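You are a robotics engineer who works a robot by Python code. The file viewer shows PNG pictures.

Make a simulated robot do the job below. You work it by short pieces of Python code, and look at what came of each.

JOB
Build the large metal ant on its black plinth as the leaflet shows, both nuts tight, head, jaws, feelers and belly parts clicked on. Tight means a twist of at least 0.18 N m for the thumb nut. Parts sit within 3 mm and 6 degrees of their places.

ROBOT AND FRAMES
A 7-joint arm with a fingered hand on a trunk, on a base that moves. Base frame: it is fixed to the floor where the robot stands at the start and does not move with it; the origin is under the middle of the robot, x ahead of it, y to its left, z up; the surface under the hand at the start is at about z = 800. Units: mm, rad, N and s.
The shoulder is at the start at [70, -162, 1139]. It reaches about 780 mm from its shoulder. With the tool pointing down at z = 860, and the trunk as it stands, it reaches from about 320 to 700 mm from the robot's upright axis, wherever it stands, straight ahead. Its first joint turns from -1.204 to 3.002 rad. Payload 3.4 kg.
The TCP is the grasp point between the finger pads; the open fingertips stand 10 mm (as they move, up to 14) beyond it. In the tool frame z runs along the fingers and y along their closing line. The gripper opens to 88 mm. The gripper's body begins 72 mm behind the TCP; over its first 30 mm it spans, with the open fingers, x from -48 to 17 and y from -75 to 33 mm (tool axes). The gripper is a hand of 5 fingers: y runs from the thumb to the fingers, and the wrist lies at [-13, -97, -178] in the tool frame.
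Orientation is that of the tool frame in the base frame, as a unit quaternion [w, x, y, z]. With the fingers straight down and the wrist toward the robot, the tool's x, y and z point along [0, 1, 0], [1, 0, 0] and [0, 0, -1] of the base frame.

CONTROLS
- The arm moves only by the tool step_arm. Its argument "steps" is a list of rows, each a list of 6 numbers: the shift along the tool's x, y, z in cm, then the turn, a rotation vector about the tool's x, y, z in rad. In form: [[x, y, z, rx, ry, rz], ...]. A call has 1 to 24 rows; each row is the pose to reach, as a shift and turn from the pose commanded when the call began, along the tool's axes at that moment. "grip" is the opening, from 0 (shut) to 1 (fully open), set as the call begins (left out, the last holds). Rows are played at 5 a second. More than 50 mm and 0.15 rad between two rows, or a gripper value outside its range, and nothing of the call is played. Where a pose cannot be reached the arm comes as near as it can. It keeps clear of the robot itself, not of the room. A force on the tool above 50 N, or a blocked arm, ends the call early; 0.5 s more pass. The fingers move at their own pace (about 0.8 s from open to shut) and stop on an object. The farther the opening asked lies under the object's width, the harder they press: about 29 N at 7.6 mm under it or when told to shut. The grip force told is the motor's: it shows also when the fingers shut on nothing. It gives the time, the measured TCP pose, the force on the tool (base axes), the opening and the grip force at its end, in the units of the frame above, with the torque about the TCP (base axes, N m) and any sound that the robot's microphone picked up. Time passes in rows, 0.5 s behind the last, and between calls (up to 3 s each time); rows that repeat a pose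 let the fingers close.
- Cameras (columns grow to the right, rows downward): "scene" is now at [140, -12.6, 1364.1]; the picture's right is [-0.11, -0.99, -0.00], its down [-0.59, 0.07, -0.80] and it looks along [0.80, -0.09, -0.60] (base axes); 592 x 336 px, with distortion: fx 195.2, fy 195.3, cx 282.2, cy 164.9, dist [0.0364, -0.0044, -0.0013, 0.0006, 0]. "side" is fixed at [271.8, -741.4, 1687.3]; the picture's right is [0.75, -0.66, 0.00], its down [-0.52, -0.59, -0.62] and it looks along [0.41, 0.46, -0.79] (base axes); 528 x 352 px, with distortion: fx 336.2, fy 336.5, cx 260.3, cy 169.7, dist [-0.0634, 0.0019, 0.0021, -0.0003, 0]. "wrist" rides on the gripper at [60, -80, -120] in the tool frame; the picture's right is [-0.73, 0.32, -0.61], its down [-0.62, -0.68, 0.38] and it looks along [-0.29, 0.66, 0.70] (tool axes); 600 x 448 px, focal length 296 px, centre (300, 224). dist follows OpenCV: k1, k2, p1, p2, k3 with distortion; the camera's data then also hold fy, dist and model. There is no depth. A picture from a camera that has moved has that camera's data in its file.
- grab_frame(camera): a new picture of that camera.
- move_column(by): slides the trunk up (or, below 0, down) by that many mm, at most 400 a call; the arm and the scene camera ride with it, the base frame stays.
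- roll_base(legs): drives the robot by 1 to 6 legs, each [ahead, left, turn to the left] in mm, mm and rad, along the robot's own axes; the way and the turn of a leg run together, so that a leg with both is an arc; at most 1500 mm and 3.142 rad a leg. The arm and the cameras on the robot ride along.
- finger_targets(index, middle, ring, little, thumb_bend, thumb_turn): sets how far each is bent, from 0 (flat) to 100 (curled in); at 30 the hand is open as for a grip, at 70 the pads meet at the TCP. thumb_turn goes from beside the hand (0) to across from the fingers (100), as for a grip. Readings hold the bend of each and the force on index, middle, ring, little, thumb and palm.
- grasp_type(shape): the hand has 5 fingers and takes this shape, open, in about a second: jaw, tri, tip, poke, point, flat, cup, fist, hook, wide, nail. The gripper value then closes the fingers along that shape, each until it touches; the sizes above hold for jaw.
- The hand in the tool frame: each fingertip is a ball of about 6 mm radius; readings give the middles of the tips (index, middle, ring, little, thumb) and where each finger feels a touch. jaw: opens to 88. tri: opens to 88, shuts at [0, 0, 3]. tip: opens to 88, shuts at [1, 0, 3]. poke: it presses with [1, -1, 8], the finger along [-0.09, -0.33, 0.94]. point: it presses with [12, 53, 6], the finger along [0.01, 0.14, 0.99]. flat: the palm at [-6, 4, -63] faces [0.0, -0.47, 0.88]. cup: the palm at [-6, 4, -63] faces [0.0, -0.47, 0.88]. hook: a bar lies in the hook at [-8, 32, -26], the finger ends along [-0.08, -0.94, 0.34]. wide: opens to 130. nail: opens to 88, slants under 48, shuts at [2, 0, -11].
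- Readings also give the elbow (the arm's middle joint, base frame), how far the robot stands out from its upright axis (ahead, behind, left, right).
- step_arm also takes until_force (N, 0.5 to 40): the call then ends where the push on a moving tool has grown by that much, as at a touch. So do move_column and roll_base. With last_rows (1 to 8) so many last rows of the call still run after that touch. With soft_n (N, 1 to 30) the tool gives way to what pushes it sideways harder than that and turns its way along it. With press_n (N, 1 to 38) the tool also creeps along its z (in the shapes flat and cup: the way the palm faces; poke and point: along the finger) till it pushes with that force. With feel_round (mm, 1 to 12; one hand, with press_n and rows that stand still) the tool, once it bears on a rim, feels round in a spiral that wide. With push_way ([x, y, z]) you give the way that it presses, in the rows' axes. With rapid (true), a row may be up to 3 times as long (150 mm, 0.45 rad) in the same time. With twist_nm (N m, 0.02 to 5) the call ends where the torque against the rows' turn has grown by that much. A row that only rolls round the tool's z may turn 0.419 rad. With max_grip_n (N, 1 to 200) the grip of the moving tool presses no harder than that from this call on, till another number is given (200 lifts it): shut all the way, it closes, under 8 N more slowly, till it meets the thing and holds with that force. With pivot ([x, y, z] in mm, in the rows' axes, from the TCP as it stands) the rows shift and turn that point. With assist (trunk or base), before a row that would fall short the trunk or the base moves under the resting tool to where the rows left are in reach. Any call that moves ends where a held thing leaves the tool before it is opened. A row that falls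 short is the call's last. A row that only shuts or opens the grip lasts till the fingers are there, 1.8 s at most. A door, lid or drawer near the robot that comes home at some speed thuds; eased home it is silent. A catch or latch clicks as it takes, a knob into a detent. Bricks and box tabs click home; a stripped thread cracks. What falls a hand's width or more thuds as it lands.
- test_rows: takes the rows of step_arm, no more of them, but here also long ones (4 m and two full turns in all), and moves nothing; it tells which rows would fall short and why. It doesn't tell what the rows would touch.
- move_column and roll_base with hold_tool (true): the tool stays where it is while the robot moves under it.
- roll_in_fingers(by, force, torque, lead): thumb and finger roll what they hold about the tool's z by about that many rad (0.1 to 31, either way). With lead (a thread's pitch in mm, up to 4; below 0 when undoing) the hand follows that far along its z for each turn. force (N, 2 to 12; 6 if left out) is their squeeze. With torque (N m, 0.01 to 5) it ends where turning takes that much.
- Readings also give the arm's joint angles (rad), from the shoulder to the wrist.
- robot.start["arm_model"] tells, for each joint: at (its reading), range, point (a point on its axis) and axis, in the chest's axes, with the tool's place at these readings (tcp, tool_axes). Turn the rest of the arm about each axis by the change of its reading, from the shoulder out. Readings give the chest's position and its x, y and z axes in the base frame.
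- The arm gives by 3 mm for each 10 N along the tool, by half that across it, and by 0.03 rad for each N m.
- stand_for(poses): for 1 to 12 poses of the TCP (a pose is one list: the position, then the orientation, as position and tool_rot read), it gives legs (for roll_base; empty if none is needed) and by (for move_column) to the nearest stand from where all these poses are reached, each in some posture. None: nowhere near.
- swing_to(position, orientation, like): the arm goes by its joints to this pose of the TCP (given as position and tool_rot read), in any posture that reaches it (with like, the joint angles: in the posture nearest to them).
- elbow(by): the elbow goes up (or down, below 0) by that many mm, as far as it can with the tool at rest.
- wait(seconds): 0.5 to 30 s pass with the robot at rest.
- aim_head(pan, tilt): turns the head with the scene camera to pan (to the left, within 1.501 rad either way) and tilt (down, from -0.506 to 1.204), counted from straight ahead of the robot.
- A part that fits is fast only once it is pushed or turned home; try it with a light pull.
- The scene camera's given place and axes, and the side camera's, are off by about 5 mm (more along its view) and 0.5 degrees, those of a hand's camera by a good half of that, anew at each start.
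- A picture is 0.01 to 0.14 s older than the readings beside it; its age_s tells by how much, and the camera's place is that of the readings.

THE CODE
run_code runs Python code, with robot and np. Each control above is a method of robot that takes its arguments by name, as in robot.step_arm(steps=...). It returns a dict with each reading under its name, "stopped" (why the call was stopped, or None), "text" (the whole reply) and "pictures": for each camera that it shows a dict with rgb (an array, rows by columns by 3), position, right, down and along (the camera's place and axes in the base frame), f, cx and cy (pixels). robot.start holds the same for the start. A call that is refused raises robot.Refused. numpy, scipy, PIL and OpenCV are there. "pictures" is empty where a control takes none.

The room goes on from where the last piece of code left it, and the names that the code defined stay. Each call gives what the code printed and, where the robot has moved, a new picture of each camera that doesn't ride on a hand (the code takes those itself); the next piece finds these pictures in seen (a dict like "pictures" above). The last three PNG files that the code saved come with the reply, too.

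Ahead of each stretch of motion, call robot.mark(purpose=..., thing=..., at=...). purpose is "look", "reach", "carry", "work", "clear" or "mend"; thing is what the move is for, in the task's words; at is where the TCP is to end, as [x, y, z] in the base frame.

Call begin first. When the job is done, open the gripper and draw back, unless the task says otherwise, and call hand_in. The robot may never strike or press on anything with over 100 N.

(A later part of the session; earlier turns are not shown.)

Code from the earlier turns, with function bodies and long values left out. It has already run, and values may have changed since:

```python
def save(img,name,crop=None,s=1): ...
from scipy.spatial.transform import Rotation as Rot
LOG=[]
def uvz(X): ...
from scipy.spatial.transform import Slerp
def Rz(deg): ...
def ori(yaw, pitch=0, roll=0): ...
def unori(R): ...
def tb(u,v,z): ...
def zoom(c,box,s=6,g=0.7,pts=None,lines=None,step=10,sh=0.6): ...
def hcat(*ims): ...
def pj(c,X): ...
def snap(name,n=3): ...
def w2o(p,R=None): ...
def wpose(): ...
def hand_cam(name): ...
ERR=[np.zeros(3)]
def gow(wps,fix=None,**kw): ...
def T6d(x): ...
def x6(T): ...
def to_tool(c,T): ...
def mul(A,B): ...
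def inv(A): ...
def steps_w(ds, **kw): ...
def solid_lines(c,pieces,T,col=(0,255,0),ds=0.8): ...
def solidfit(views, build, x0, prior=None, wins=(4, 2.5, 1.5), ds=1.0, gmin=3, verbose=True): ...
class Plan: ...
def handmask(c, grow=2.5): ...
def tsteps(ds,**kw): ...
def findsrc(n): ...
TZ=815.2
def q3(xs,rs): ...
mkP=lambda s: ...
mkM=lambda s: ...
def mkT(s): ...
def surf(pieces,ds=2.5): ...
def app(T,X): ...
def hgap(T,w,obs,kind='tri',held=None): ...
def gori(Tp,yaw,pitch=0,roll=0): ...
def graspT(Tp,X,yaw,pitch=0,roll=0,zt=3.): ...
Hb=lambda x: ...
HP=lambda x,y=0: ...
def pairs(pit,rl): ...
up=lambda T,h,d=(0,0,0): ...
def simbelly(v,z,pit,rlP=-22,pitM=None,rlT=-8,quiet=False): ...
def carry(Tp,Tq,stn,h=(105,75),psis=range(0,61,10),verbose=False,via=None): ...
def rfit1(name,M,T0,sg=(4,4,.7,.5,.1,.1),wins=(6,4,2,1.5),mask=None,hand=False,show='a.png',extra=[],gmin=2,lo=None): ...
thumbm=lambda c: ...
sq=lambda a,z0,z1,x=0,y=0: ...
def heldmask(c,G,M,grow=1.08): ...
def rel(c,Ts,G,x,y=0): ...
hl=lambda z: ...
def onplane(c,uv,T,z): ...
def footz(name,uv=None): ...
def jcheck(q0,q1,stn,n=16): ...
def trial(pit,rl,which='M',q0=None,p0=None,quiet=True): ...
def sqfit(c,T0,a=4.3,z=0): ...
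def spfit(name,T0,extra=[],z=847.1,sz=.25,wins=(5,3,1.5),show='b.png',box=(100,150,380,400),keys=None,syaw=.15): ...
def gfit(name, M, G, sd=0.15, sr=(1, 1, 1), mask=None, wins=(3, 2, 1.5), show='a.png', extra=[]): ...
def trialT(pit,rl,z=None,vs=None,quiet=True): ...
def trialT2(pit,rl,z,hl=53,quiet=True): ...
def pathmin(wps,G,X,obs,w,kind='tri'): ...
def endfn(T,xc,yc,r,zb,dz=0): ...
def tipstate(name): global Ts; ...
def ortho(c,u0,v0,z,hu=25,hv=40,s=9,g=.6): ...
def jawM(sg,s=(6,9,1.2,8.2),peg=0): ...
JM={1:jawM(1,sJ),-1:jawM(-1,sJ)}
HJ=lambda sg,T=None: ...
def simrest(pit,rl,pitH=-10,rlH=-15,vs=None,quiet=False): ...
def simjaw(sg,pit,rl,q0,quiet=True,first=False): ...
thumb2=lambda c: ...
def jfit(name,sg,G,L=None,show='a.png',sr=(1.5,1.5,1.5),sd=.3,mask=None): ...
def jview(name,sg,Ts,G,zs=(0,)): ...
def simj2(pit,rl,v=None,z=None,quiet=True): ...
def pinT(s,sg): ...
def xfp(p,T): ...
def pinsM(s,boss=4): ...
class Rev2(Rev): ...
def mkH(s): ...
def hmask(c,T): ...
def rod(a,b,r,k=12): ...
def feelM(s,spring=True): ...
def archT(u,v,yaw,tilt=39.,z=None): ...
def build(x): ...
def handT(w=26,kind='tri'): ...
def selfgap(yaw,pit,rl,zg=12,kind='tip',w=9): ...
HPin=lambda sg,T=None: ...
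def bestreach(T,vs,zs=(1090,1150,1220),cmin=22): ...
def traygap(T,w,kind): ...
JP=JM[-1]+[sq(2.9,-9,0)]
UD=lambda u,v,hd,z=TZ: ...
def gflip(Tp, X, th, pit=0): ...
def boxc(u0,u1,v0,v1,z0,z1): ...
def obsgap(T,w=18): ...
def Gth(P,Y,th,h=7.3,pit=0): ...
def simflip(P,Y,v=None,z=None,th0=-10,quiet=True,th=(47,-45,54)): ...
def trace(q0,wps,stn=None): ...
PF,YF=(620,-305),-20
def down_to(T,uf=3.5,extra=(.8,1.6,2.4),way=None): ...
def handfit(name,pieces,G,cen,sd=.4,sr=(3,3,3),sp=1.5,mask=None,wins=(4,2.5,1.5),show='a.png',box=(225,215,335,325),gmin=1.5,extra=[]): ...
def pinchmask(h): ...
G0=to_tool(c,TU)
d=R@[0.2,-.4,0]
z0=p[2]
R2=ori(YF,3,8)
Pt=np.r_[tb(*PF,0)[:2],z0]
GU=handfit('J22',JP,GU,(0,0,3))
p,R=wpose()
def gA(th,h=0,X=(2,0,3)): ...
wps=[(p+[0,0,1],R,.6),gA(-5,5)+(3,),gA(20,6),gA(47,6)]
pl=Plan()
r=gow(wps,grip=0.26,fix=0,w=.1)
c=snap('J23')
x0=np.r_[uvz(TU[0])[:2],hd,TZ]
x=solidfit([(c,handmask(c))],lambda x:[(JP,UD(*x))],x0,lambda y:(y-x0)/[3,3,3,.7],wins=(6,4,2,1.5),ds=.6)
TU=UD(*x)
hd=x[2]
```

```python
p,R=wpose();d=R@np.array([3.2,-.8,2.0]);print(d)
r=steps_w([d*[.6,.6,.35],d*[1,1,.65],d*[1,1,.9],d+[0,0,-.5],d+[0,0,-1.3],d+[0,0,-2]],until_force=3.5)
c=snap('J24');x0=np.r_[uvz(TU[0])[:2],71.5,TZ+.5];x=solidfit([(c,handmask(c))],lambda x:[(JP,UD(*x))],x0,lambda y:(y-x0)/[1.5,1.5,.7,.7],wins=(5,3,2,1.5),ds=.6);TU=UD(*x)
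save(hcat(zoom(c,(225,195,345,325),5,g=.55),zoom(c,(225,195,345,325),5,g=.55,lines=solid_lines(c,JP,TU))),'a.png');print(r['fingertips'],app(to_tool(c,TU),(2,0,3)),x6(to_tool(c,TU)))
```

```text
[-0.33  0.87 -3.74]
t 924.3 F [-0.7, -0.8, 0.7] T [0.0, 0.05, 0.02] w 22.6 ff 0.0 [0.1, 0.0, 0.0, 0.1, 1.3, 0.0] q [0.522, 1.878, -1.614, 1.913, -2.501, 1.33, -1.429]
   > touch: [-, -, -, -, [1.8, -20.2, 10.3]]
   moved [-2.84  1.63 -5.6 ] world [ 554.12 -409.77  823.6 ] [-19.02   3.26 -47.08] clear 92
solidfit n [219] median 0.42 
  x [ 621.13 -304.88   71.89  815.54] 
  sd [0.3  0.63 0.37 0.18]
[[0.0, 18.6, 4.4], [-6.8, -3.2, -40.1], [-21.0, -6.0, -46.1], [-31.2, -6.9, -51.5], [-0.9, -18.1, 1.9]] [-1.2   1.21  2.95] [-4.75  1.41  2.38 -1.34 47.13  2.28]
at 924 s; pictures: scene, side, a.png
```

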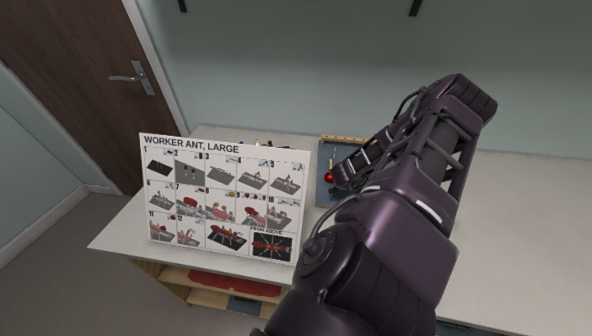

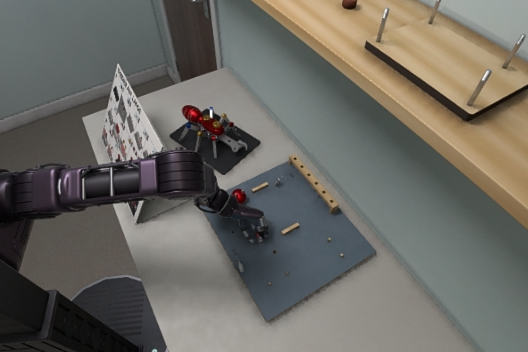

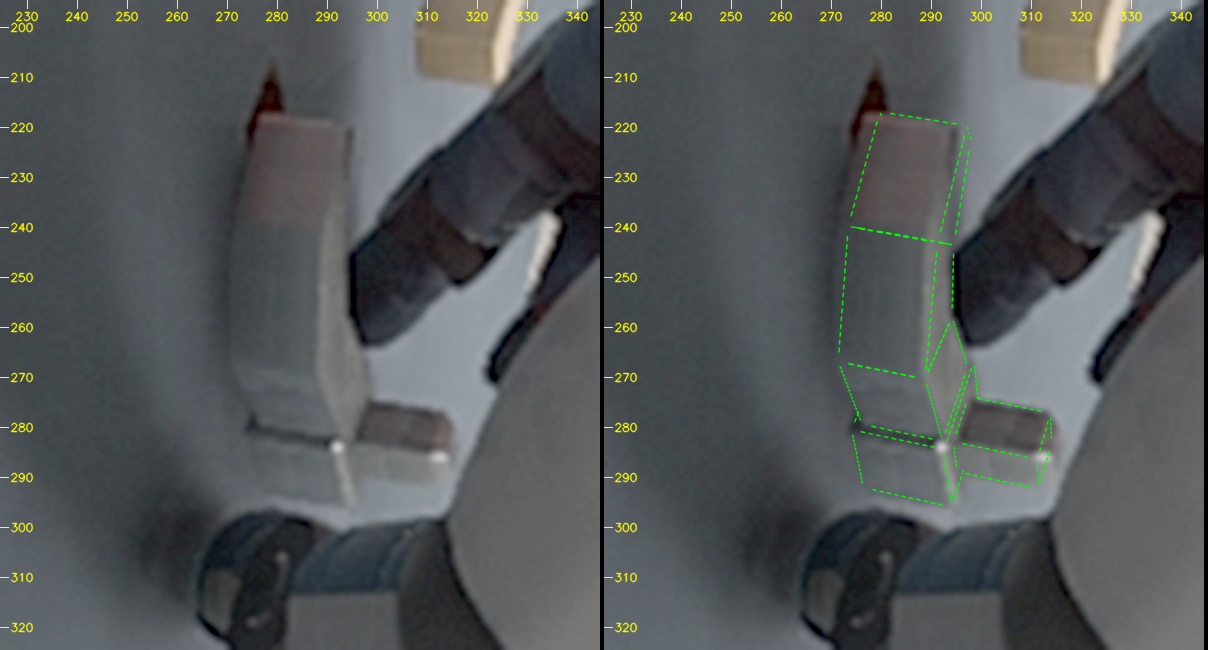

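```python
import inspect
for n in ['ori','unori','graspT','gow','steps_w','hsteps','tgt','grip','shape','brief','wpose','up','hand_cam','wcam','avg','handT','hgap','pathmin','solid_lines','zoom','stretch','spfit','rel','gfit','sqfit','save']:
    try:
        r=findsrc(n)
        if r: print(r)
    except Exception as e:
        print('ERR',n,e)
```

```text
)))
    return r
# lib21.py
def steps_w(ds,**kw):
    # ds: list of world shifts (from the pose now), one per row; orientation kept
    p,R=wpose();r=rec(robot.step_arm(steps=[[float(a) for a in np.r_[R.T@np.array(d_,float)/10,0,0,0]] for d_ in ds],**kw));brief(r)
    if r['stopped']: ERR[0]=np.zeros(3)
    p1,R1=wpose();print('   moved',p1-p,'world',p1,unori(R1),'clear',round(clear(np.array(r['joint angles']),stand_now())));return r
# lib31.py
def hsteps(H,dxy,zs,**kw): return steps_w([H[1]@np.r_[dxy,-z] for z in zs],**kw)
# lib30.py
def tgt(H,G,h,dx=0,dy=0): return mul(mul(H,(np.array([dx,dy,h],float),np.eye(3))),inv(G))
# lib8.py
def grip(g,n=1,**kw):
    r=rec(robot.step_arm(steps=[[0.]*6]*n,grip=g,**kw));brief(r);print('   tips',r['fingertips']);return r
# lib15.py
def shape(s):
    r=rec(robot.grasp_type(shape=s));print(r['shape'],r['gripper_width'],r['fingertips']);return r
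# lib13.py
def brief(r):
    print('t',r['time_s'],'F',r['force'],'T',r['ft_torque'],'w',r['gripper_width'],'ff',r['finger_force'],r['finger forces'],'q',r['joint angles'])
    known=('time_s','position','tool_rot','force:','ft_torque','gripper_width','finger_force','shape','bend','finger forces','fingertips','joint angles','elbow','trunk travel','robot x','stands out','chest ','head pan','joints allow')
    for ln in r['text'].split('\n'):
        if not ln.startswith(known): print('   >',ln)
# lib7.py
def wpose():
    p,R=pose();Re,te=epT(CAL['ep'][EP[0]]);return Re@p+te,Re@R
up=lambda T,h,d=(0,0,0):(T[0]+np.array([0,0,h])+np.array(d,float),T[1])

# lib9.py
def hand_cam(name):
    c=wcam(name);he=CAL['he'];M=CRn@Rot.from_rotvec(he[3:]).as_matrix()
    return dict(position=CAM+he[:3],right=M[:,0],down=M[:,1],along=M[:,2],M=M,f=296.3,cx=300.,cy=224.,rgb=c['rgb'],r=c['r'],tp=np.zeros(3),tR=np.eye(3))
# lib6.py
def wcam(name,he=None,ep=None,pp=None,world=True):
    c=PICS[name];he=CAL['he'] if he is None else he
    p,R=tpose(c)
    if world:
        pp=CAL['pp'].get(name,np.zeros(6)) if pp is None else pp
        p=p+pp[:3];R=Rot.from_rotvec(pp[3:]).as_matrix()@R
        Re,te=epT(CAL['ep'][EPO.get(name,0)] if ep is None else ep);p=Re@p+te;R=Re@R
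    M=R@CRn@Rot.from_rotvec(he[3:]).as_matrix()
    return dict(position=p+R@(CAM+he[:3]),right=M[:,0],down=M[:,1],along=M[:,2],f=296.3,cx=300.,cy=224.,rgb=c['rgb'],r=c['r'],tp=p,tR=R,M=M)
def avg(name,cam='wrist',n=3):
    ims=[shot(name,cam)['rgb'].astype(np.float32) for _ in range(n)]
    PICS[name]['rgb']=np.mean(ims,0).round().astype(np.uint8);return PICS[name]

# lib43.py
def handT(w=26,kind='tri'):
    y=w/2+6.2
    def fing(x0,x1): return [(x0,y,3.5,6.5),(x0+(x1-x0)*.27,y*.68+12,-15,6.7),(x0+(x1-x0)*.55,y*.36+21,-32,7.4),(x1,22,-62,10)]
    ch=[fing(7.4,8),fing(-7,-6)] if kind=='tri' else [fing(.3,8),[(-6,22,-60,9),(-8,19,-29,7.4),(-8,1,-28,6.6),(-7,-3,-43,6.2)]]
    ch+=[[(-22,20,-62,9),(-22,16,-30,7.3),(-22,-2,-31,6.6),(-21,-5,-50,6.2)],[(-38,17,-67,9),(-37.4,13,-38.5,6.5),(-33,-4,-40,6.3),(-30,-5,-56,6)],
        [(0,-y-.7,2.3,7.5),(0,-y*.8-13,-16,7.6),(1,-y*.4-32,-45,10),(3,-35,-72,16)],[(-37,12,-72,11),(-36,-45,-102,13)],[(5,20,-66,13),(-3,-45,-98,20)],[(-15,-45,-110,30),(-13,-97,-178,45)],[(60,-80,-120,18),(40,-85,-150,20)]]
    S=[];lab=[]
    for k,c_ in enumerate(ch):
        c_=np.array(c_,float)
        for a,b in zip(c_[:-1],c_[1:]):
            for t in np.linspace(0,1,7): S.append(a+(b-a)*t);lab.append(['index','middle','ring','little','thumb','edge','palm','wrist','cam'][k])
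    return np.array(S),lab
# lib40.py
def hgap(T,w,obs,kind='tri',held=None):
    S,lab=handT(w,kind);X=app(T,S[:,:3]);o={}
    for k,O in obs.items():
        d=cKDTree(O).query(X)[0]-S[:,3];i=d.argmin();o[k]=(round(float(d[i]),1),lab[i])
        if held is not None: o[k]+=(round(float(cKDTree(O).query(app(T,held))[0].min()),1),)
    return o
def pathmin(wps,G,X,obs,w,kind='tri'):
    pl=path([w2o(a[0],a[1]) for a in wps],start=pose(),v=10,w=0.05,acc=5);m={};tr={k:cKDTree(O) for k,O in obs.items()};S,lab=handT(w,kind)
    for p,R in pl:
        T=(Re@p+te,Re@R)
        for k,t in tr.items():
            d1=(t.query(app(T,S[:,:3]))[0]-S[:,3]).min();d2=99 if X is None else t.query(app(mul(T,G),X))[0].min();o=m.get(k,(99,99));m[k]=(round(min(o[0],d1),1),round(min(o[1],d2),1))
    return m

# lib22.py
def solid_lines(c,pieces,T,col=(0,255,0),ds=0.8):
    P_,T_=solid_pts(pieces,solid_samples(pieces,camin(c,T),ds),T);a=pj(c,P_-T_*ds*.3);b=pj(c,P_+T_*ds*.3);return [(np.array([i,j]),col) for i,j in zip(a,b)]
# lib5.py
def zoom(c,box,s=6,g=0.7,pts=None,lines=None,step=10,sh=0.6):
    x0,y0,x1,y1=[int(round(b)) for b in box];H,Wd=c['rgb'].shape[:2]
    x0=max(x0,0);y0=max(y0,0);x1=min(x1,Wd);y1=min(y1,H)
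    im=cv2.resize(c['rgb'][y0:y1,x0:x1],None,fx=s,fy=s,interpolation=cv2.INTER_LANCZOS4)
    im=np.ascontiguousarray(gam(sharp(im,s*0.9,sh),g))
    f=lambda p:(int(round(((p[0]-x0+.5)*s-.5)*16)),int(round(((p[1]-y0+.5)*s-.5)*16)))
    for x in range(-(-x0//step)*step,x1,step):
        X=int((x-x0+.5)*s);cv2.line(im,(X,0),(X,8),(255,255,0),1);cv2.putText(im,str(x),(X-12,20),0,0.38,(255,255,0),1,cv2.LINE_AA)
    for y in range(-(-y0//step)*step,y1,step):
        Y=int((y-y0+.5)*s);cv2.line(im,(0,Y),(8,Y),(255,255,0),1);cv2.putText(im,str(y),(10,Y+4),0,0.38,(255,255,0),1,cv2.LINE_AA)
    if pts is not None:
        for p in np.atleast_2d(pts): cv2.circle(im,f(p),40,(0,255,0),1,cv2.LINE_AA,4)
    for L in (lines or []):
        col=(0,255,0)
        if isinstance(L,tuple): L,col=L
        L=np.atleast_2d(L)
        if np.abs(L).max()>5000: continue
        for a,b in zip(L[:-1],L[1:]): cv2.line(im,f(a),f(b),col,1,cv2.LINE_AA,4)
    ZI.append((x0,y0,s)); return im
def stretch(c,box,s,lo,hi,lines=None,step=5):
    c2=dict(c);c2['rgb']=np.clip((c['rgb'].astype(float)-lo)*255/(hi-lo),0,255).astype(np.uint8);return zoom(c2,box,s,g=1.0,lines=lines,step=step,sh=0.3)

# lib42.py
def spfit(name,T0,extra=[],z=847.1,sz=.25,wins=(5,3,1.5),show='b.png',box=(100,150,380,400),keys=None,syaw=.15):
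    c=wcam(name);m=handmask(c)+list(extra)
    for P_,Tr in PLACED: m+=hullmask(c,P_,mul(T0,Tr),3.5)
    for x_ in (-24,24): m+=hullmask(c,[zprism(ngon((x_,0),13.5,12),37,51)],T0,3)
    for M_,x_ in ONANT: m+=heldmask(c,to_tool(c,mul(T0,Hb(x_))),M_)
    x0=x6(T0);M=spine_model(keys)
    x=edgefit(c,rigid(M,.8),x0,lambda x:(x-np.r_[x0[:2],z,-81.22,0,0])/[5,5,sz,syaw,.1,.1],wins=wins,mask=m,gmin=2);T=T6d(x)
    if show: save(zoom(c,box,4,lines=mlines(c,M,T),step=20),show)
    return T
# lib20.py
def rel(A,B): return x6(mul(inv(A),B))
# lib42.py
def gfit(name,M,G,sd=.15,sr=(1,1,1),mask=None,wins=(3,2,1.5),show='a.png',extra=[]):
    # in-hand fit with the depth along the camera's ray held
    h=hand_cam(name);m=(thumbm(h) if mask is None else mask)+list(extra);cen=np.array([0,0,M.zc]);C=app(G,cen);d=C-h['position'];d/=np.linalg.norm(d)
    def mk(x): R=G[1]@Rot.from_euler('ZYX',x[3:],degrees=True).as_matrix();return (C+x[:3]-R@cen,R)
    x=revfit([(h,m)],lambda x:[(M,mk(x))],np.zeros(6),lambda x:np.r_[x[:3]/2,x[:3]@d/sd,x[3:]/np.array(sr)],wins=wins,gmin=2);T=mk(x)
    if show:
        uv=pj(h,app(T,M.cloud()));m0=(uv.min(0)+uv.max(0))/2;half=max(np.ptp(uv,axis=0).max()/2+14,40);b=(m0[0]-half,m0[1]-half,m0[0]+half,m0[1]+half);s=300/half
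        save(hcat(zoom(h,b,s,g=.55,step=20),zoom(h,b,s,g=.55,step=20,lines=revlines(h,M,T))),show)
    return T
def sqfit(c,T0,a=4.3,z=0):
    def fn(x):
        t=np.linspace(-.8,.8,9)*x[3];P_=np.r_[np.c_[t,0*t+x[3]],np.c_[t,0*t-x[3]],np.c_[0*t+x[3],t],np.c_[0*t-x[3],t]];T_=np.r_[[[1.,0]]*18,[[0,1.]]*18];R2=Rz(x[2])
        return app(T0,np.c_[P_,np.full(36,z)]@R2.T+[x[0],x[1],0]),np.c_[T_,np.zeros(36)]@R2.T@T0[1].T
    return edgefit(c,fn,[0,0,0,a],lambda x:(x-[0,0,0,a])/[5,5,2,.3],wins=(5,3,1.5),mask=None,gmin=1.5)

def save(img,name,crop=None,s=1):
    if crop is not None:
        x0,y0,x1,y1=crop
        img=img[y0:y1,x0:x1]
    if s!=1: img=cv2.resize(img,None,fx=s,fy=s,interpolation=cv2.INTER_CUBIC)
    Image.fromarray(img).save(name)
at 924 s; pictures: none, as the robot has not moved
```

```python
for n in ['ori','unori','graspT','gow','path','go']:
    try:
        r=findsrc(n)
        if r: print(r)
    except Exception as e:
        print('ERR',n,e)
print(x6(TU), wpose()[0], unori(wpose()[1]), ERR, PF, YF, hd)
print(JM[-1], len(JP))
```

```text
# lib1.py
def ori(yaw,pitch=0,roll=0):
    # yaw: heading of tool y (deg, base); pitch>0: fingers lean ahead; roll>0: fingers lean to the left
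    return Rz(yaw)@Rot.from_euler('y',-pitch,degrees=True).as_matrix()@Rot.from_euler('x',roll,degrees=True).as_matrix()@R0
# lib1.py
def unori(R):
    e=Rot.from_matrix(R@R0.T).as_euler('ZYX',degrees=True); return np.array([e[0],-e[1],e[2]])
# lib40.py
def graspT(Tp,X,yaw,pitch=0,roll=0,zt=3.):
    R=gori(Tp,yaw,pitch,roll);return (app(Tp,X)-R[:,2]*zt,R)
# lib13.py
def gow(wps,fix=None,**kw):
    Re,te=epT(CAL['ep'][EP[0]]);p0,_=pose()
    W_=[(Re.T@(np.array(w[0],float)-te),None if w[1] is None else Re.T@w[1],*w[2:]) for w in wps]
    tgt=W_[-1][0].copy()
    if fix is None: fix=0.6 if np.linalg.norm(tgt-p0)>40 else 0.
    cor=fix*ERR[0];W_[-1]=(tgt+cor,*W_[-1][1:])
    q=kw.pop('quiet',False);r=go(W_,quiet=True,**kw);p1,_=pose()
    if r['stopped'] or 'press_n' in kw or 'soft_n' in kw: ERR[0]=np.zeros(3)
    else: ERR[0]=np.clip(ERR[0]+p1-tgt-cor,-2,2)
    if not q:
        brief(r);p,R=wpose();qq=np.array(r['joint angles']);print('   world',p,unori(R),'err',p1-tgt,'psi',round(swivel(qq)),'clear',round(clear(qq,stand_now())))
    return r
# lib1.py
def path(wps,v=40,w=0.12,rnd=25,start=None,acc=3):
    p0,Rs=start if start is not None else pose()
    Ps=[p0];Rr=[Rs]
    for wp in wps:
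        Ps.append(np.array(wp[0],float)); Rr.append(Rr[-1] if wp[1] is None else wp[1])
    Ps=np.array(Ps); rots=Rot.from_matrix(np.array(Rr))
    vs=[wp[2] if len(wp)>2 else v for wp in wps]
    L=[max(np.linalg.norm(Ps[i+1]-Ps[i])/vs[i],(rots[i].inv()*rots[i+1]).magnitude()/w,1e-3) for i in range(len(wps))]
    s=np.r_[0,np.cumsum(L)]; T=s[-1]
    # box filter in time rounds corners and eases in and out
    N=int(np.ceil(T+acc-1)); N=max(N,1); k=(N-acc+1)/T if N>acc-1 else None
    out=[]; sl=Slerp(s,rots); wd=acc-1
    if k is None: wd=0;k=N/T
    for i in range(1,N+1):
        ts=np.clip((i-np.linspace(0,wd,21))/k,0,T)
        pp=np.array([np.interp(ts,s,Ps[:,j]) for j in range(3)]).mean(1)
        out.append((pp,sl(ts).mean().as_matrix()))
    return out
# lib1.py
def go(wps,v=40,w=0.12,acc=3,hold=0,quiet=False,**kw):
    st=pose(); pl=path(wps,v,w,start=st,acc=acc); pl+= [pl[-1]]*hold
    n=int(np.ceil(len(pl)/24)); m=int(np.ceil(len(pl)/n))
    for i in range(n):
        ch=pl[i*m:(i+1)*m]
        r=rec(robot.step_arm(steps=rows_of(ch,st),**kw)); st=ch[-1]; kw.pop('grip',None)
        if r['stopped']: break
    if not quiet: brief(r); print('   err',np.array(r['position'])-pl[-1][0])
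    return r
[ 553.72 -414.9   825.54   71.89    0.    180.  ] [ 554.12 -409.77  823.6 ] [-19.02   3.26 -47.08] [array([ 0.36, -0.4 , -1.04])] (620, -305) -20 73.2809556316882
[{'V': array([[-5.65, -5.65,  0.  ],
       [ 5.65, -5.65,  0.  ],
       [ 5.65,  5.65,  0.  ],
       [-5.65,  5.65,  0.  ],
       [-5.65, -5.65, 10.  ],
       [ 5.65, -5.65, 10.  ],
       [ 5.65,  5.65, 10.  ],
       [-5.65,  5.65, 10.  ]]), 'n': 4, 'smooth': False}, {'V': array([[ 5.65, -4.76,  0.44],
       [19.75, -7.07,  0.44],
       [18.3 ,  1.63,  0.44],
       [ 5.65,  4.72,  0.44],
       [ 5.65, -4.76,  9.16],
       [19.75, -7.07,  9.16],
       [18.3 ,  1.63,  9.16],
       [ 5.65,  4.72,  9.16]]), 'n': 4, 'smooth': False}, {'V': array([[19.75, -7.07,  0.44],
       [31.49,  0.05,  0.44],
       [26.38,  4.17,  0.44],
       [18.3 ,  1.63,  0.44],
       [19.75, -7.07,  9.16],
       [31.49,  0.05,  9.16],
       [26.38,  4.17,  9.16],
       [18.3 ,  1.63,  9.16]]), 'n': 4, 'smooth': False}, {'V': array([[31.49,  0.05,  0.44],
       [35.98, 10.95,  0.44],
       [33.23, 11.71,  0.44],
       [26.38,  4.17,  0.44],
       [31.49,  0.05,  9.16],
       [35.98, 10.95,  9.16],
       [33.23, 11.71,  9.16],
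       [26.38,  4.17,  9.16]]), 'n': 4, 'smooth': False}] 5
at 924 s; pictures: none, as the robot has not moved
```

```python
c=snap('J25');h=hand_cam('J25')
G=to_tool(c,TU);print(x6(G), app(G,(2,0,3)))
save(hcat(zoom(h,(225,215,335,335),5,g=.55),zoom(h,(225,215,335,335),5,g=.55,lines=solid_lines(h,JP,G,ds=.6))),'a.png')
save(c['rgb'],'b.png')
```

```text
[-4.75  1.41  2.38 -1.34 47.13  2.28] [-1.2   1.21  2.95]
at 924 s; pictures: a.png, b.png
```

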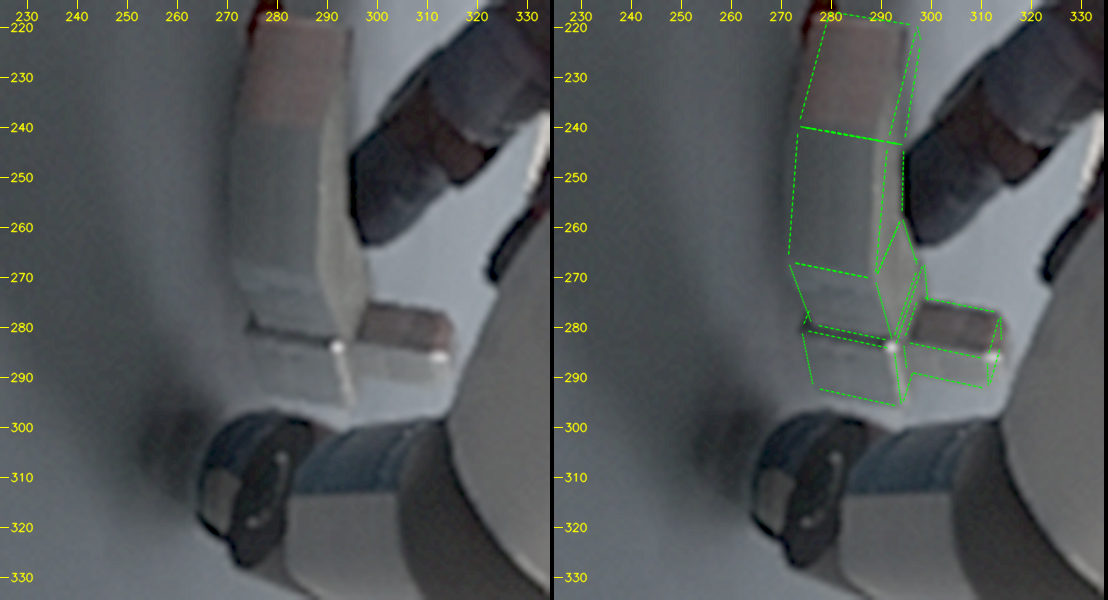

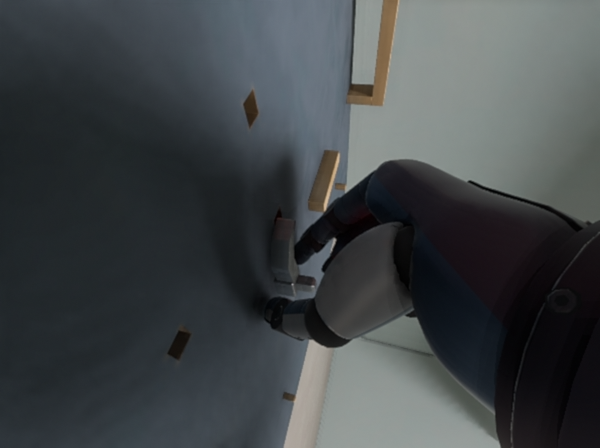

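```python
p,R=wpose();robot.mark(purpose='mend',thing='right jaw (turn it over)',at=[float(a) for a in p+R@[-1.4,1.1,0]])
r=tsteps([(-1.4,1.1,0)]*8,grip=0,max_grip_n=5.5);print(r['fingertips'])
c=snap('J26');G0=to_tool(c,TU);GJ=handfit('J26',JP,G0,(0,0,3));print(x6(GJ),app(GJ,(2,0,3)))
```

```text
t 926.0 F [0.2, 0.7, 0.3] T [-0.03, 0.02, 0.01] w 5.3 ff 3.0 [3.1, 0.1, 0.0, 0.1, 3.4, 0.1] q [0.464, 1.878, -1.578, 1.906, -2.494, 1.311, -1.415]
   > mean force: [-0.21, 0.06, 0.78]
   > touch: [[1.1, 3.9, 3.8], -, -, -, [-0.3, -8.0, 2.5]]
   moved [ 3.15 -1.82  2.  ] world [ 557.27 -411.59  825.6 ] [-19.02   3.26 -47.08] clear 93
[[0.6, 8.0, 4.4], [-7.4, -3.6, -44.4], [-20.7, -6.6, -50.1], [-30.1, -6.6, -55.8], [0.3, -13.4, 2.8]]
handfit [-1.03 -0.26 -0.32 -0.31 -1.26 -3.83] centre [-1.8  -2.7   4.81] [-1.9 45.9 -1.9]
[-3.96 -2.73  2.72 -1.86 45.88 -1.93] [-0.41 -2.74  3.38]
at 926 s; pictures: scene, side, a.png
```

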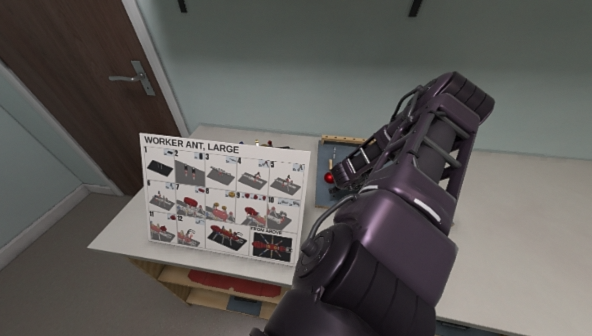

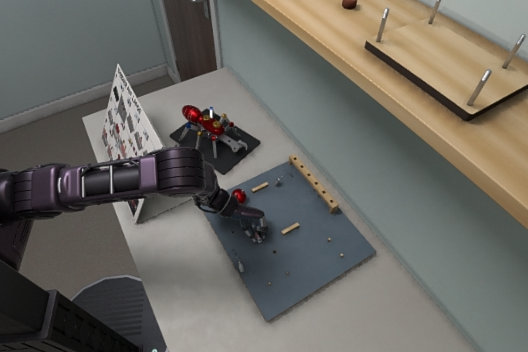

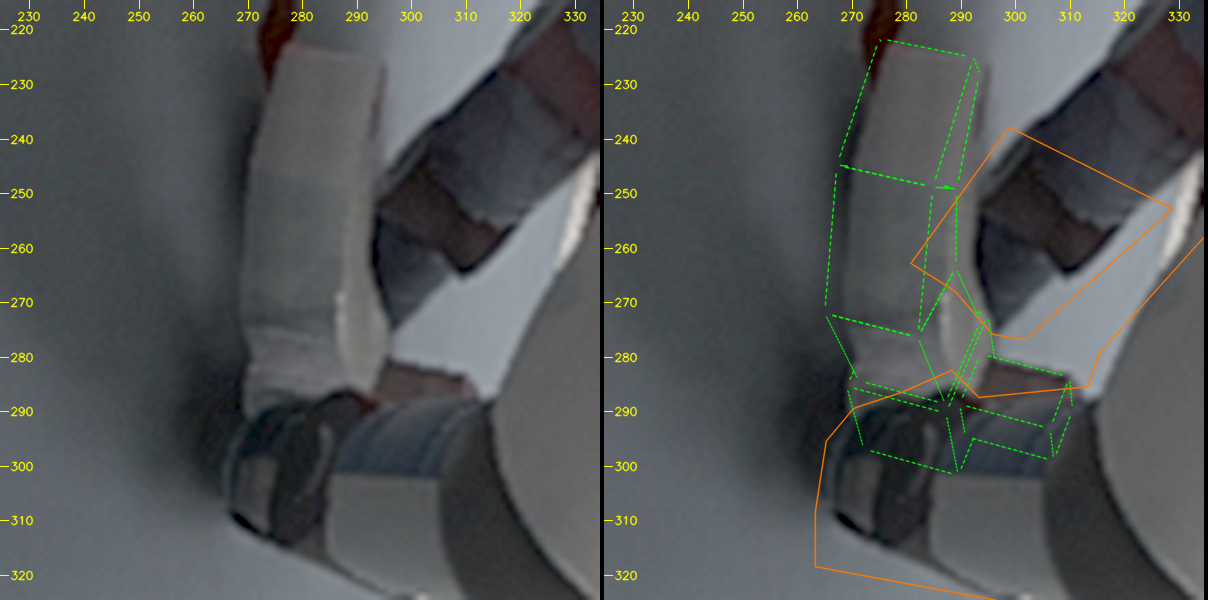

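```python
for t_,r_ in LOG[-60:]:
    if r_.get('finger_force',0)>1: print(r_['time_s'],r_['gripper_width'],r_['finger_force'],r_['fingertips'][0],r_['fingertips'][4],[l for l in r_['text'].split('\n') if l.startswith('touch')])
mk_=[np.array([[263,318],[264,296],[270,290],[283,286.5],[293,289],[316,286],[320,275],[345,243],[400,220],[420,333],[326,331]])]
G1=T6d([-3.3,-1.6,2.4,-1.3,47,2])
GJ=handfit('J26',JP,G1,(0,0,3),mask=mk_,sd=.7,wins=(3,2,1.5));print(x6(GJ),app(GJ,(2,0,3)))
```

```text
784.7 20.9 16.1 [6.7, 16.8, 2.8] [-0.5, -18.1, 1.9] ['touch: [[5.7, 13.2, 3.5], [-7.4, 12.2, 3.1], -, -, [0.0, -16.0, 1.7]]']
786.6 20.9 15.3 [6.7, 16.8, 2.8] [-0.9, -17.4, 1.4] ['touch: [[5.9, 13.1, 3.3], [-6.8, 13.0, 3.1], -, -, [-1.3, -15.4, 1.8]]']
788.1 20.9 16.3 [6.7, 16.8, 2.8] [-0.9, -17.4, 1.4] ['touch: [[6.1, 12.2, 3.9], [-6.6, 12.8, 3.2], -, -, [-1.3, -15.7, 1.9]]']
790.9 20.4 16.2 [6.7, 16.8, 2.8] [-0.2, -19.2, 1.7] ['touch: [[5.9, 12.8, 2.6], [-6.6, 11.9, 2.6], -, -, [-0.2, -15.4, 1.8]]']
793.0 19.4 15.7 [8.5, 16.1, 3.8] [-0.2, -18.7, 2.5] ['touch: [[6.9, 13.1, 4.4], [-6.9, 11.6, 3.7], -, -, [0.0, -14.6, 2.2]]']
795.6 15.0 16.0 [8.4, 13.3, 4.2] [-0.8, -15.4, 2.1] ['touch: [[8.2, 13.0, 4.4], [-7.5, 11.7, 4.4], -, -, [-1.1, -14.3, 1.9]]']
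797.8 16.6 16.1 [7.3, 12.2, 2.5] [-1.6, -16.3, 1.7] ['touch: [[6.8, 12.3, 2.8], [-7.0, 11.9, 3.4], -, -, [-1.4, -15.3, 2.0]]']
799.6 15.7 16.1 [6.7, 13.0, 2.2] [-0.7, -14.1, 2.7] ['touch: [[6.6, 13.7, 3.5], [-6.8, 11.6, 4.5], -, -, [-1.5, -13.6, 1.7]]']
811.5 44.6 16.1 [6.7, 30.6, 3.4] [0.4, -29.5, 2.6] ['touch: [[7.4, 27.6, 3.2], [-4.8, 25.3, 3.1], -, -, [1.5, -25.9, 2.1]]']
814.3 43.8 16.2 [7.4, 30.5, 3.4] [-0.3, -30.3, 2.1] ['touch: [[7.5, 27.3, 3.4], [-7.0, 24.6, 2.7], -, -, [1.7, -25.9, 2.1]]']
818.8 43.2 16.3 [7.4, 30.5, 3.4] [-0.1, -29.6, 2.8] ['touch: [[6.6, 27.1, 3.2], [-6.5, 24.4, 3.9], -, -, [-1.0, -26.0, 3.0]]']
820.6 43.2 15.6 [7.4, 30.5, 3.4] [-0.1, -29.6, 2.8] ['touch: [[7.3, 27.6, 2.3], [-7.1, 24.5, 3.5], -, -, [0.5, -25.8, 2.8]]']
822.9 40.0 16.5 [7.1, 29.1, 2.8] [-0.2, -27.0, 2.5] ['touch: [[6.5, 27.3, 4.4], [-6.8, 24.5, 3.3], -, -, [0.2, -26.0, 2.4]]']
824.4 39.6 16.0 [7.0, 28.4, 3.3] [-1.2, -28.2, 1.7] ['touch: [[7.1, 27.4, 3.1], [-7.0, 24.7, 3.4], -, -, [-0.9, -26.3, 2.1]]']
826.1 39.6 15.5 [7.3, 28.9, 3.2] [-0.1, -27.6, 2.3] ['touch: [[6.6, 26.9, 3.7], [-7.5, 24.0, 3.0], -, -, [0.6, -25.7, 2.1]]']
827.1 39.6 16.0 [7.3, 28.9, 3.2] [-0.1, -27.6, 2.3] ['touch: [[7.0, 27.1, 3.2], [-6.8, 24.7, 2.8], -, -, [0.9, -24.8, 2.0]]']
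839.4 42.5 16.2 [7.5, 24.8, 3.1] [-0.1, -31.0, 2.9] ['touch: [[6.2, 21.4, 4.3], [-7.1, 23.4, 2.5], -, -, [-0.7, -28.0, 3.2]]']
842.1 42.6 16.1 [7.5, 24.8, 3.1] [-0.1, -31.0, 2.9] ['touch: [[6.3, 22.0, 4.4], [-6.7, 23.7, 2.8], -, -, [-0.3, -28.5, 2.8]]']
847.0 41.0 16.1 [8.1, 24.0, 2.9] [0.5, -30.5, 3.5] ['touch: [[6.8, 21.3, 3.4], [-6.7, 24.0, 3.6], -, -, [-0.4, -28.0, 3.5]]']
848.8 41.2 15.7 [8.1, 24.0, 2.9] [0.5, -30.5, 3.5] ['touch: [[8.0, 21.5, 4.3], [-7.9, 23.2, 4.0], -, -, [1.0, -28.2, 3.4]]']
851.2 36.7 15.6 [8.1, 22.3, 2.7] [-0.9, -28.4, 3.0] ['touch: [[7.1, 20.6, 4.3], [-8.2, 23.8, 4.0], -, -, [-1.2, -27.4, 3.5]]']
853.4 37.1 16.0 [8.1, 22.3, 2.7] [-0.1, -30.3, 2.8] ['touch: [[7.4, 21.7, 3.5], [-8.1, 24.3, 4.0], -, -, [-1.1, -28.1, 3.2]]']
854.5 37.1 15.8 [6.6, 22.2, 3.0] [-0.8, -29.6, 2.8] ['touch: [[6.6, 21.2, 4.6], [-8.5, 24.7, 4.4], -, -, [-0.3, -27.9, 2.9]]']
856.5 36.1 15.8 [8.1, 22.8, 3.9] [0.8, -28.8, 2.5] ['touch: [[7.5, 20.9, 3.8], [-6.8, 24.7, 4.4], -, -, [0.1, -27.1, 3.1]]']
870.5 5.9 4.7 [0.9, 8.3, 3.9] [-0.8, -10.5, 2.1] ['touch: [[1.6, 5.4, 4.1], -, -, -, [-0.8, -7.5, 5.8]]']
876.6 5.4 11.0 [-0.5, 10.1, 3.8] [-0.7, -9.6, 2.1] ['touch: [[0.8, 6.3, 3.9], -, -, -, [-0.1, -4.3, 3.8]]']
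878.6 5.1 10.8 [1.2, 10.1, 3.7] [-0.7, -9.6, 2.1] ['touch: [[1.3, 7.3, 4.2], -, -, -, [0.0, -4.8, 2.7]]']
881.9 5.1 11.1 [1.2, 10.1, 3.7] [-0.1, -8.7, 2.8] ['touch: [[1.6, 7.1, 3.6], -, -, -, [0.5, -5.1, 2.6]]']
883.4 5.1 11.3 [1.2, 10.1, 3.7] [-0.1, -8.7, 2.8] ['touch: [[0.8, 7.0, 4.2], -, -, -, [0.6, -4.7, 3.3]]']
885.7 4.1 10.9 [1.4, 6.9, 2.6] [0.8, -6.5, 1.5] ['touch: [[0.7, 6.0, 3.1], -, -, -, [-0.6, -4.7, 2.5]]']
887.4 5.1 10.8 [1.4, 5.5, 3.0] [0.8, -6.5, 1.5] ['touch: [[0.9, 5.8, 2.7], -, -, -, [-0.4, -5.8, 2.6]]']
888.8 4.7 10.6 [1.4, 5.5, 3.0] [0.8, -6.5, 1.5] ['touch: [[1.2, 5.9, 2.5], -, -, -, [0.0, -6.1, 2.4]]']
901.8 6.3 10.9 [1.0, 9.7, 3.1] [0.7, -8.8, 3.1] ['touch: [[1.0, 7.2, 2.7], -, -, -, [0.8, -4.1, 3.3]]']
903.8 5.6 11.4 [1.0, 11.6, 3.3] [1.3, -9.1, 3.2] ['touch: [[0.8, 6.9, 2.9], -, -, -, [0.8, -4.7, 2.6]]']
905.1 0.2 6.5 [0.7, 5.5, 4.1] [1.3, -4.4, 3.6] []
913.4 3.9 5.3 [1.1, 9.6, 3.5] [-0.2, -10.1, 2.6] ['touch: [[1.2, 6.8, 4.3], -, -, -, [0.1, -6.0, 3.6]]']
916.9 3.9 5.6 [1.1, 9.6, 3.5] [-0.2, -10.1, 2.6] ['touch: [[1.2, 6.7, 4.4], -, -, -, [0.4, -5.9, 2.1]]']
918.6 3.9 5.1 [1.1, 9.6, 3.5] [1.0, -10.4, 2.7] ['touch: [[0.1, 6.2, 4.3], -, -, -, [0.3, -7.4, 3.9]]']
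926.0 5.3 3.0 [0.6, 8.0, 4.4] [0.3, -13.4, 2.8] ['touch: [[1.1, 3.9, 3.8], -, -, -, [-0.3, -8.0, 2.5]]']
handfit [-0.33 -0.25 -0.11  0.43  1.47  1.75] centre [-1.44 -2.01  4.34] [-0.6 48.5  4.3]
[-3.68 -1.76  2.35 -0.57 48.46  4.29] [-0.12 -2.02  2.84]
at 926 s; pictures: a.png
```

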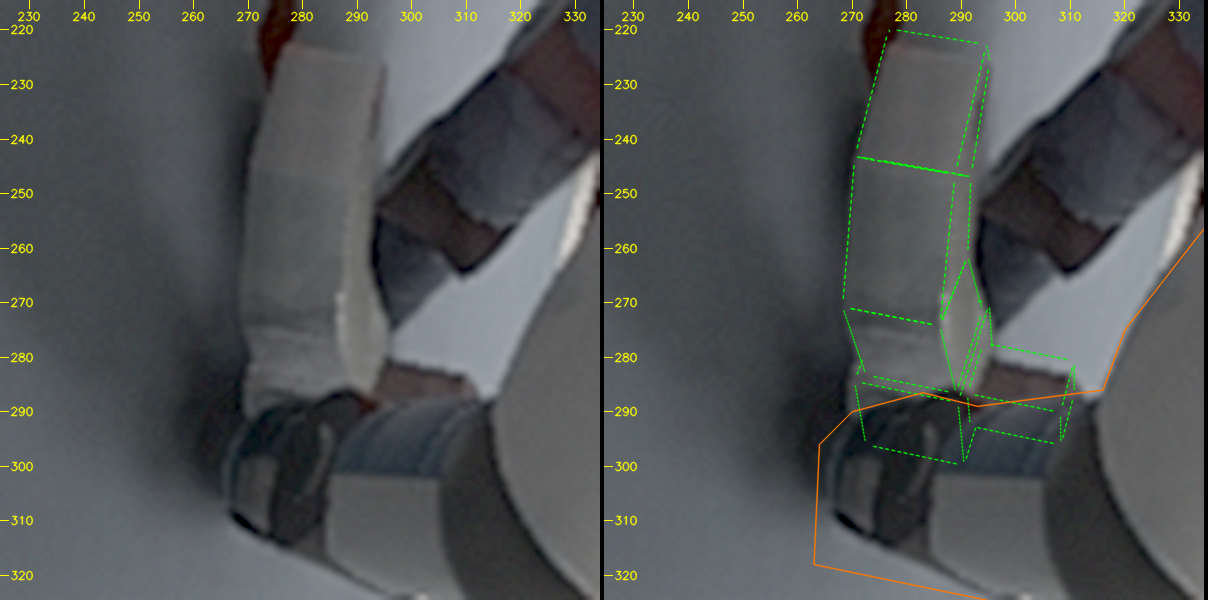

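```python
G1=T6d([-5.3,-1.95,3.45,-1.3,47,2])
c=snap('J27')
GJ=handfit('J27',JP,G1,(0,0,3),mask=mk_,sd=.4,wins=(2,1.5,1.2),sr=(2,2,2));print(x6(GJ),app(GJ,(2,0,3)))
print(c['r']['finger_force'],c['r']['fingertips'],[l for l in c['r']['text'].split('\n') if l.startswith('touch')])
```

```text
handfit [ 0.   -0.05 -0.44  0.32 -0.18 -0.47] centre [-3.11 -2.15  5.06] [-0.8 46.8  1.9]
[-5.29 -2.02  3.01 -0.85 46.81  1.86] [-1.74 -2.17  3.6 ]
3.0 [[0.6, 8.0, 4.4], [-7.4, -3.6, -44.4], [-20.7, -6.6, -50.1], [-30.1, -6.6, -55.8], [0.3, -13.4, 2.8]] ['touch: [[1.1, 3.9, 3.8], -, -, -, [-0.3, -8.0, 2.5]]']
at 926 s; pictures: a.png
```

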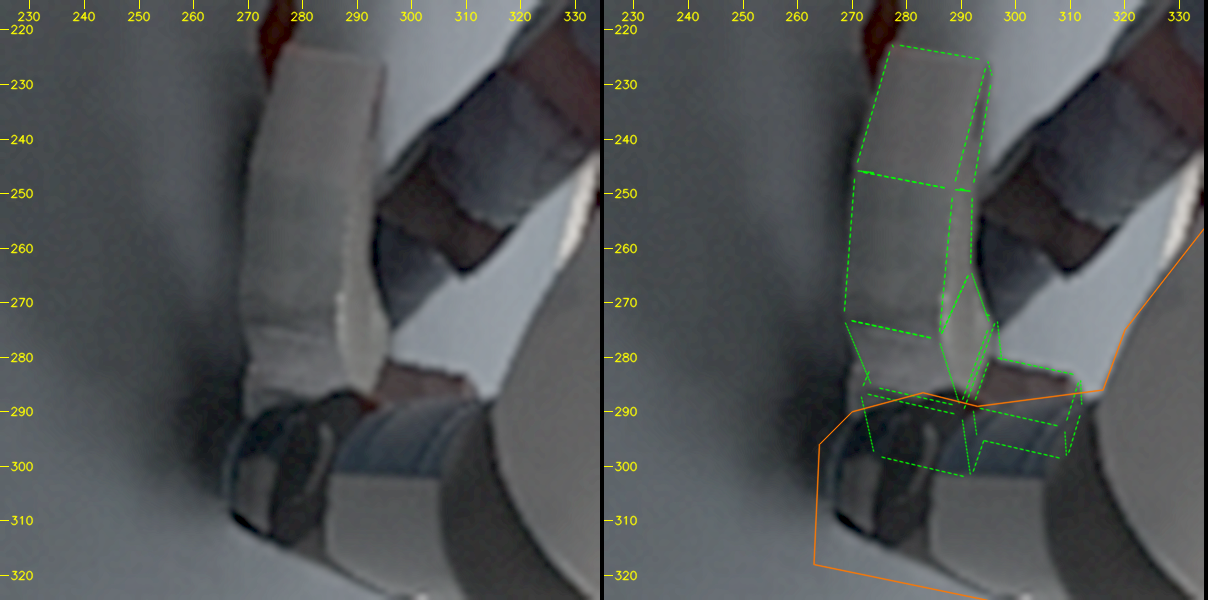

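```python
def STD(u,v,hd_,z=TZ):
    zp=Rz(hd_)[:,0];xp=np.array([0,0,1.]);R_=np.c_[xp,np.cross(zp,xp),zp]
    return (tb(u,v,z+5.65)-zp*5,R_)
Tn=mul(wpose(),GJ);print('jaw now',x6(Tn),uvz(Tn[0]))
TSt=STD(622,-305,71)
A1=mul(TSt,inv(GJ));print(A1[0],unori(A1[1]))
def low(T,w=12,kind='tip'):
    S,lab=handT(w,kind);X=app(T,S[:,:3]);d=X[:,2]-S[:,3]-TZ;o={}
    for l,a in zip(lab,d): o[l]=round(min(o.get(l,999),a),1)
    return o
print(low(A1),obsgap(A1,12));print(low(wpose()))
p,R=wpose();mid=(0.5*(p+A1[0])+[0,0,9],ori(-19,2,-2))
pl=Plan();pl.go([up((p,R),6),mid,up(A1,4)],'flip')
print(findsrc('Plan'))
```

```text
jaw now [ 553.37 -416.38  827.31   71.54    0.3   179.22] [ 621.05 -306.4   827.31]
[ 555.53 -419.    826.64] [-21.48  -0.58  43.18]
{'index': np.float64(2.5), 'middle': np.float64(19.5), 'ring': np.float64(10.8), 'little': np.float64(7.3), 'thumb': np.float64(2.4), 'edge': np.float64(27.5), 'palm': np.float64(49.8), 'wrist': np.float64(51.8), 'cam': np.float64(122.8)} (np.float64(25.1), 'edge')
{'index': np.float64(2.0), 'middle': np.float64(28.7), 'ring': np.float64(40.5), 'little': np.float64(55.2), 'thumb': np.float64(0.6), 'edge': np.float64(76.1), 'palm': np.float64(39.7), 'wrist': np.float64(63.6), 'cam': np.float64(25.6)}
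flip     ok clr  93 mg 0.10 |q6| 0.00 [ 1.47  2.43 -2.3   1.47 -2.71 -0.38 -1.09] psi 49 clr 224 [ 624. -309.  831.] [-21.  -1.  43.]
# lib24.py
class Plan:
    def __init__(s,q=None,stn=None):
        s.q=np.array(ST['r']['joint angles']) if q is None else np.array(q);s.stn=stand_now() if stn is None else np.array(stn,float)
    def pose(s):
        o,T,R,_=fks(s.q,s.stn);Re,te=epT(CAL['ep'][EP[0]]);return Re@T+te,Re@R
    def rep(s,l,o=None):
        p,R=s.pose();print('%-8s'%l,'' if o is None else ('ok ' if o[:,0].all() else 'FAIL ')+'clr %3.0f mg %.2f |q6| %.2f'%(o[:,1].min(),o[:,2].min(),o[:,3].min()),s.q,'psi',round(swivel(s.q)),'clr',round(clear(s.q,s.stn)),uvz(p).round(),unori(R).round())
    def go(s,wps,l='go',mg=0.1,quiet=False):
        o,T,R,_=fks(s.q,s.stn);pl=path([w2o(w[0],w[1]) for w in wps],start=(T,R),v=20,w=0.07,acc=5);out=[]
        for p,R in pl:
            q,ok=ik(p,R,s.stn,s.q,mg=mg)
            if not ok: q,ok=ik(p,R,s.stn,s.q,mg=0.02)
            s.q=q;out.append((ok,clear(q,s.stn),margin(q),abs(q[5])))
        s.o=np.array(out,float)
        if not quiet: s.rep(l,s.o)
        return s
    def stand(s,v=None,z=None,u=22,h=None,hold=False,l='stand'):
        new=s.stn.copy()
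        if v is not None: new[:2]=wstand(u,v,64,0)[:2]
        if h is not None: new[2]=wstand(u,0,h,0)[2]
        if z is not None: new[3]=z
        o,T,R,_=fks(s.q,s.stn);old=s.stn;out=[]
        for t in np.linspace(0,1,13)[1:]:
            s.stn=old+(new-old)*t;ok=True
            if hold: s.q,ok=ik(T,R,s.stn,s.q,mg=0.1)
            out.append((ok,clear(s.q,s.stn),margin(s.q),abs(s.q[5])))
        s.rep(l,np.array(out,float));return s
    def elbow(s,psi):
        o,T,R,_=fks(s.q,s.stn);z0=o[3][2];p0=swivel(s.q);out=[]
        for ps in np.linspace(p0,psi,12)[1:]:
            c=aik(T,R,s.stn,[ps]);ok=bool(c)
            if c:
                q=min(c,key=lambda a:np.abs(a[1]-s.q).max())[1];ok=np.abs(q-s.q).max()<.7
                if ok: s.q=q
            out.append((ok,clear(s.q,s.stn),margin(s.q),abs(s.q[5])))
        s.rep('elb%+d'%(fks(s.q,s.stn)[0][3][2]-z0),np.array(out,float));return s
    def copy(s): return Plan(s.q,s.stn)
None
at 926 s; pictures: none, as the robot has not moved
```

```python
robot.mark(purpose='mend',thing='right jaw (turn it over)',at=[float(a) for a in A1[0]])
r=steps_w([(0,0,0.5),(0,0,2.5),(0,0,5),(0,0,7)]);print(r['fingertips'])
c=snap('J28');GJ=handfit('J28',JP,GJ,(0,0,3),mask=mk_,sd=.4,wins=(3,2,1.5),sr=(3,3,3));print(x6(GJ),app(GJ,(2,0,3)))
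```

```text
t 927.2 F [0.0, 0.5, -0.4] T [0.0, -0.02, 0.0] w 5.2 ff 2.5 [3.2, 0.1, 0.0, 0.0, 3.3, 0.1] q [0.375, 1.908, -1.503, 1.927, -2.473, 1.293, -1.403]
   > touch: [[1.1, 4.0, 3.6], -, -, -, [0.0, -8.1, 2.1]]
   moved [-0.61  0.58  4.7 ] world [ 556.65 -411.    830.3 ] [-19.02   3.26 -47.08] clear 91
[[0.6, 8.0, 4.4], [-7.4, -3.6, -44.4], [-20.7, -6.6, -50.1], [-30.1, -6.6, -55.8], [-0.1, -11.4, 3.6]]
handfit [ 0.27 -0.09 -0.12  0.89 -1.87  0.54] centre [-2.84 -2.24  4.94] [ 0.3 44.9  3.2]
[-4.95 -2.09  2.81  0.32 44.91  3.24] [-1.42 -2.24  3.52]
at 927 s; pictures: scene, side, a.png
```

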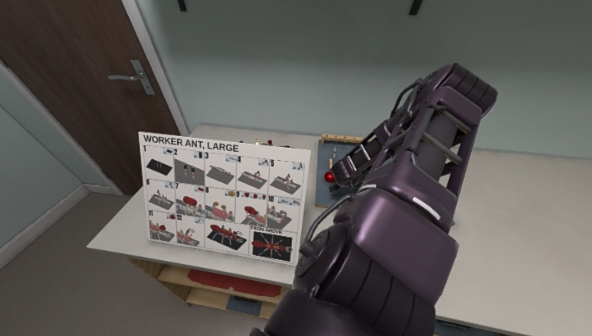

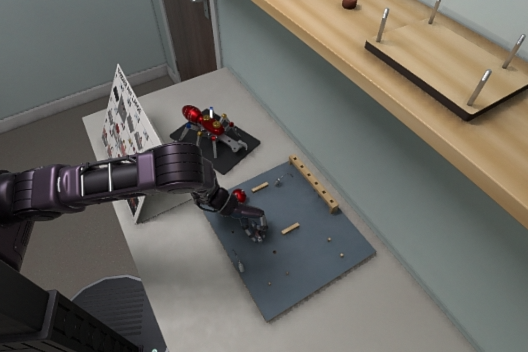

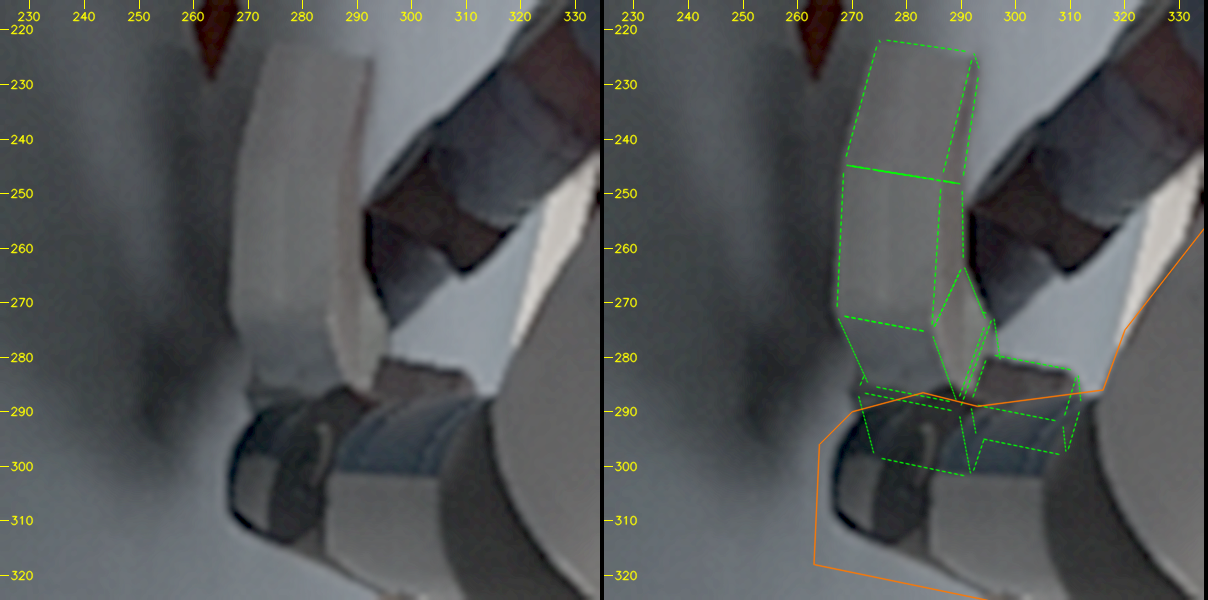

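```python
A1=mul(TSt,inv(GJ));print(A1[0],unori(A1[1]),low(A1))
p,R=wpose();mid=(0.5*(p+A1[0])+[0,0,5.5],Slerp([0,1],Rot.from_matrix([R,A1[1]]))(.5).as_matrix())
r=gow([mid,up(A1,4.5)],w=.1,fix=0);print(r['fingertips'])
c=snap('J29');GJ2=handfit('J29',JP,GJ,(0,0,3),mask=mk_,sd=.4,wins=(4,2,1.5),sr=(3,3,3));print(x6(GJ2),app(GJ2,(2,0,3)))
save(c['rgb'],'b.png')
```

```text
[ 555.41 -419.29  826.35] [-22.02   0.23  45.09] {'index': np.float64(2.4), 'middle': np.float64(18.6), 'ring': np.float64(9.5), 'little': np.float64(5.4), 'thumb': np.float64(2.0), 'edge': np.float64(24.8), 'palm': np.float64(48.4), 'wrist': np.float64(48.0), 'cam': np.float64(120.0)}
t 931.4 F [0.6, 0.2, 0.0] T [0.01, 0.05, -0.06] w 5.2 ff 3.4 [3.1, 0.1, 0.0, 0.0, 3.1, 0.0] q [1.395, 2.396, -2.365, 1.473, -2.384, -0.478, -1.337]
   > touch: [[1.2, 3.5, 4.1], -, -, -, [0.4, -7.9, 3.0]]
   world [ 554.26 -419.47  831.3 ] [-21.84   0.27  45.33] err [-1.15 -0.15  0.45] psi 41 clear 223
[[0.6, 8.0, 4.4], [-7.4, -3.6, -44.4], [-20.7, -6.6, -50.1], [-30.1, -6.6, -55.8], [-0.1, -11.4, 3.6]]
handfit [ 0.37 -0.21 -0.15  0.14  1.38  2.14] centre [-2.47 -2.45  4.79] [ 0.6 46.3  5.6]
[-4.63 -2.18  2.73  0.63 46.28  5.61] [-1.08 -2.43  3.34]
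at 931 s; pictures: scene, side, a.png, b.png
```

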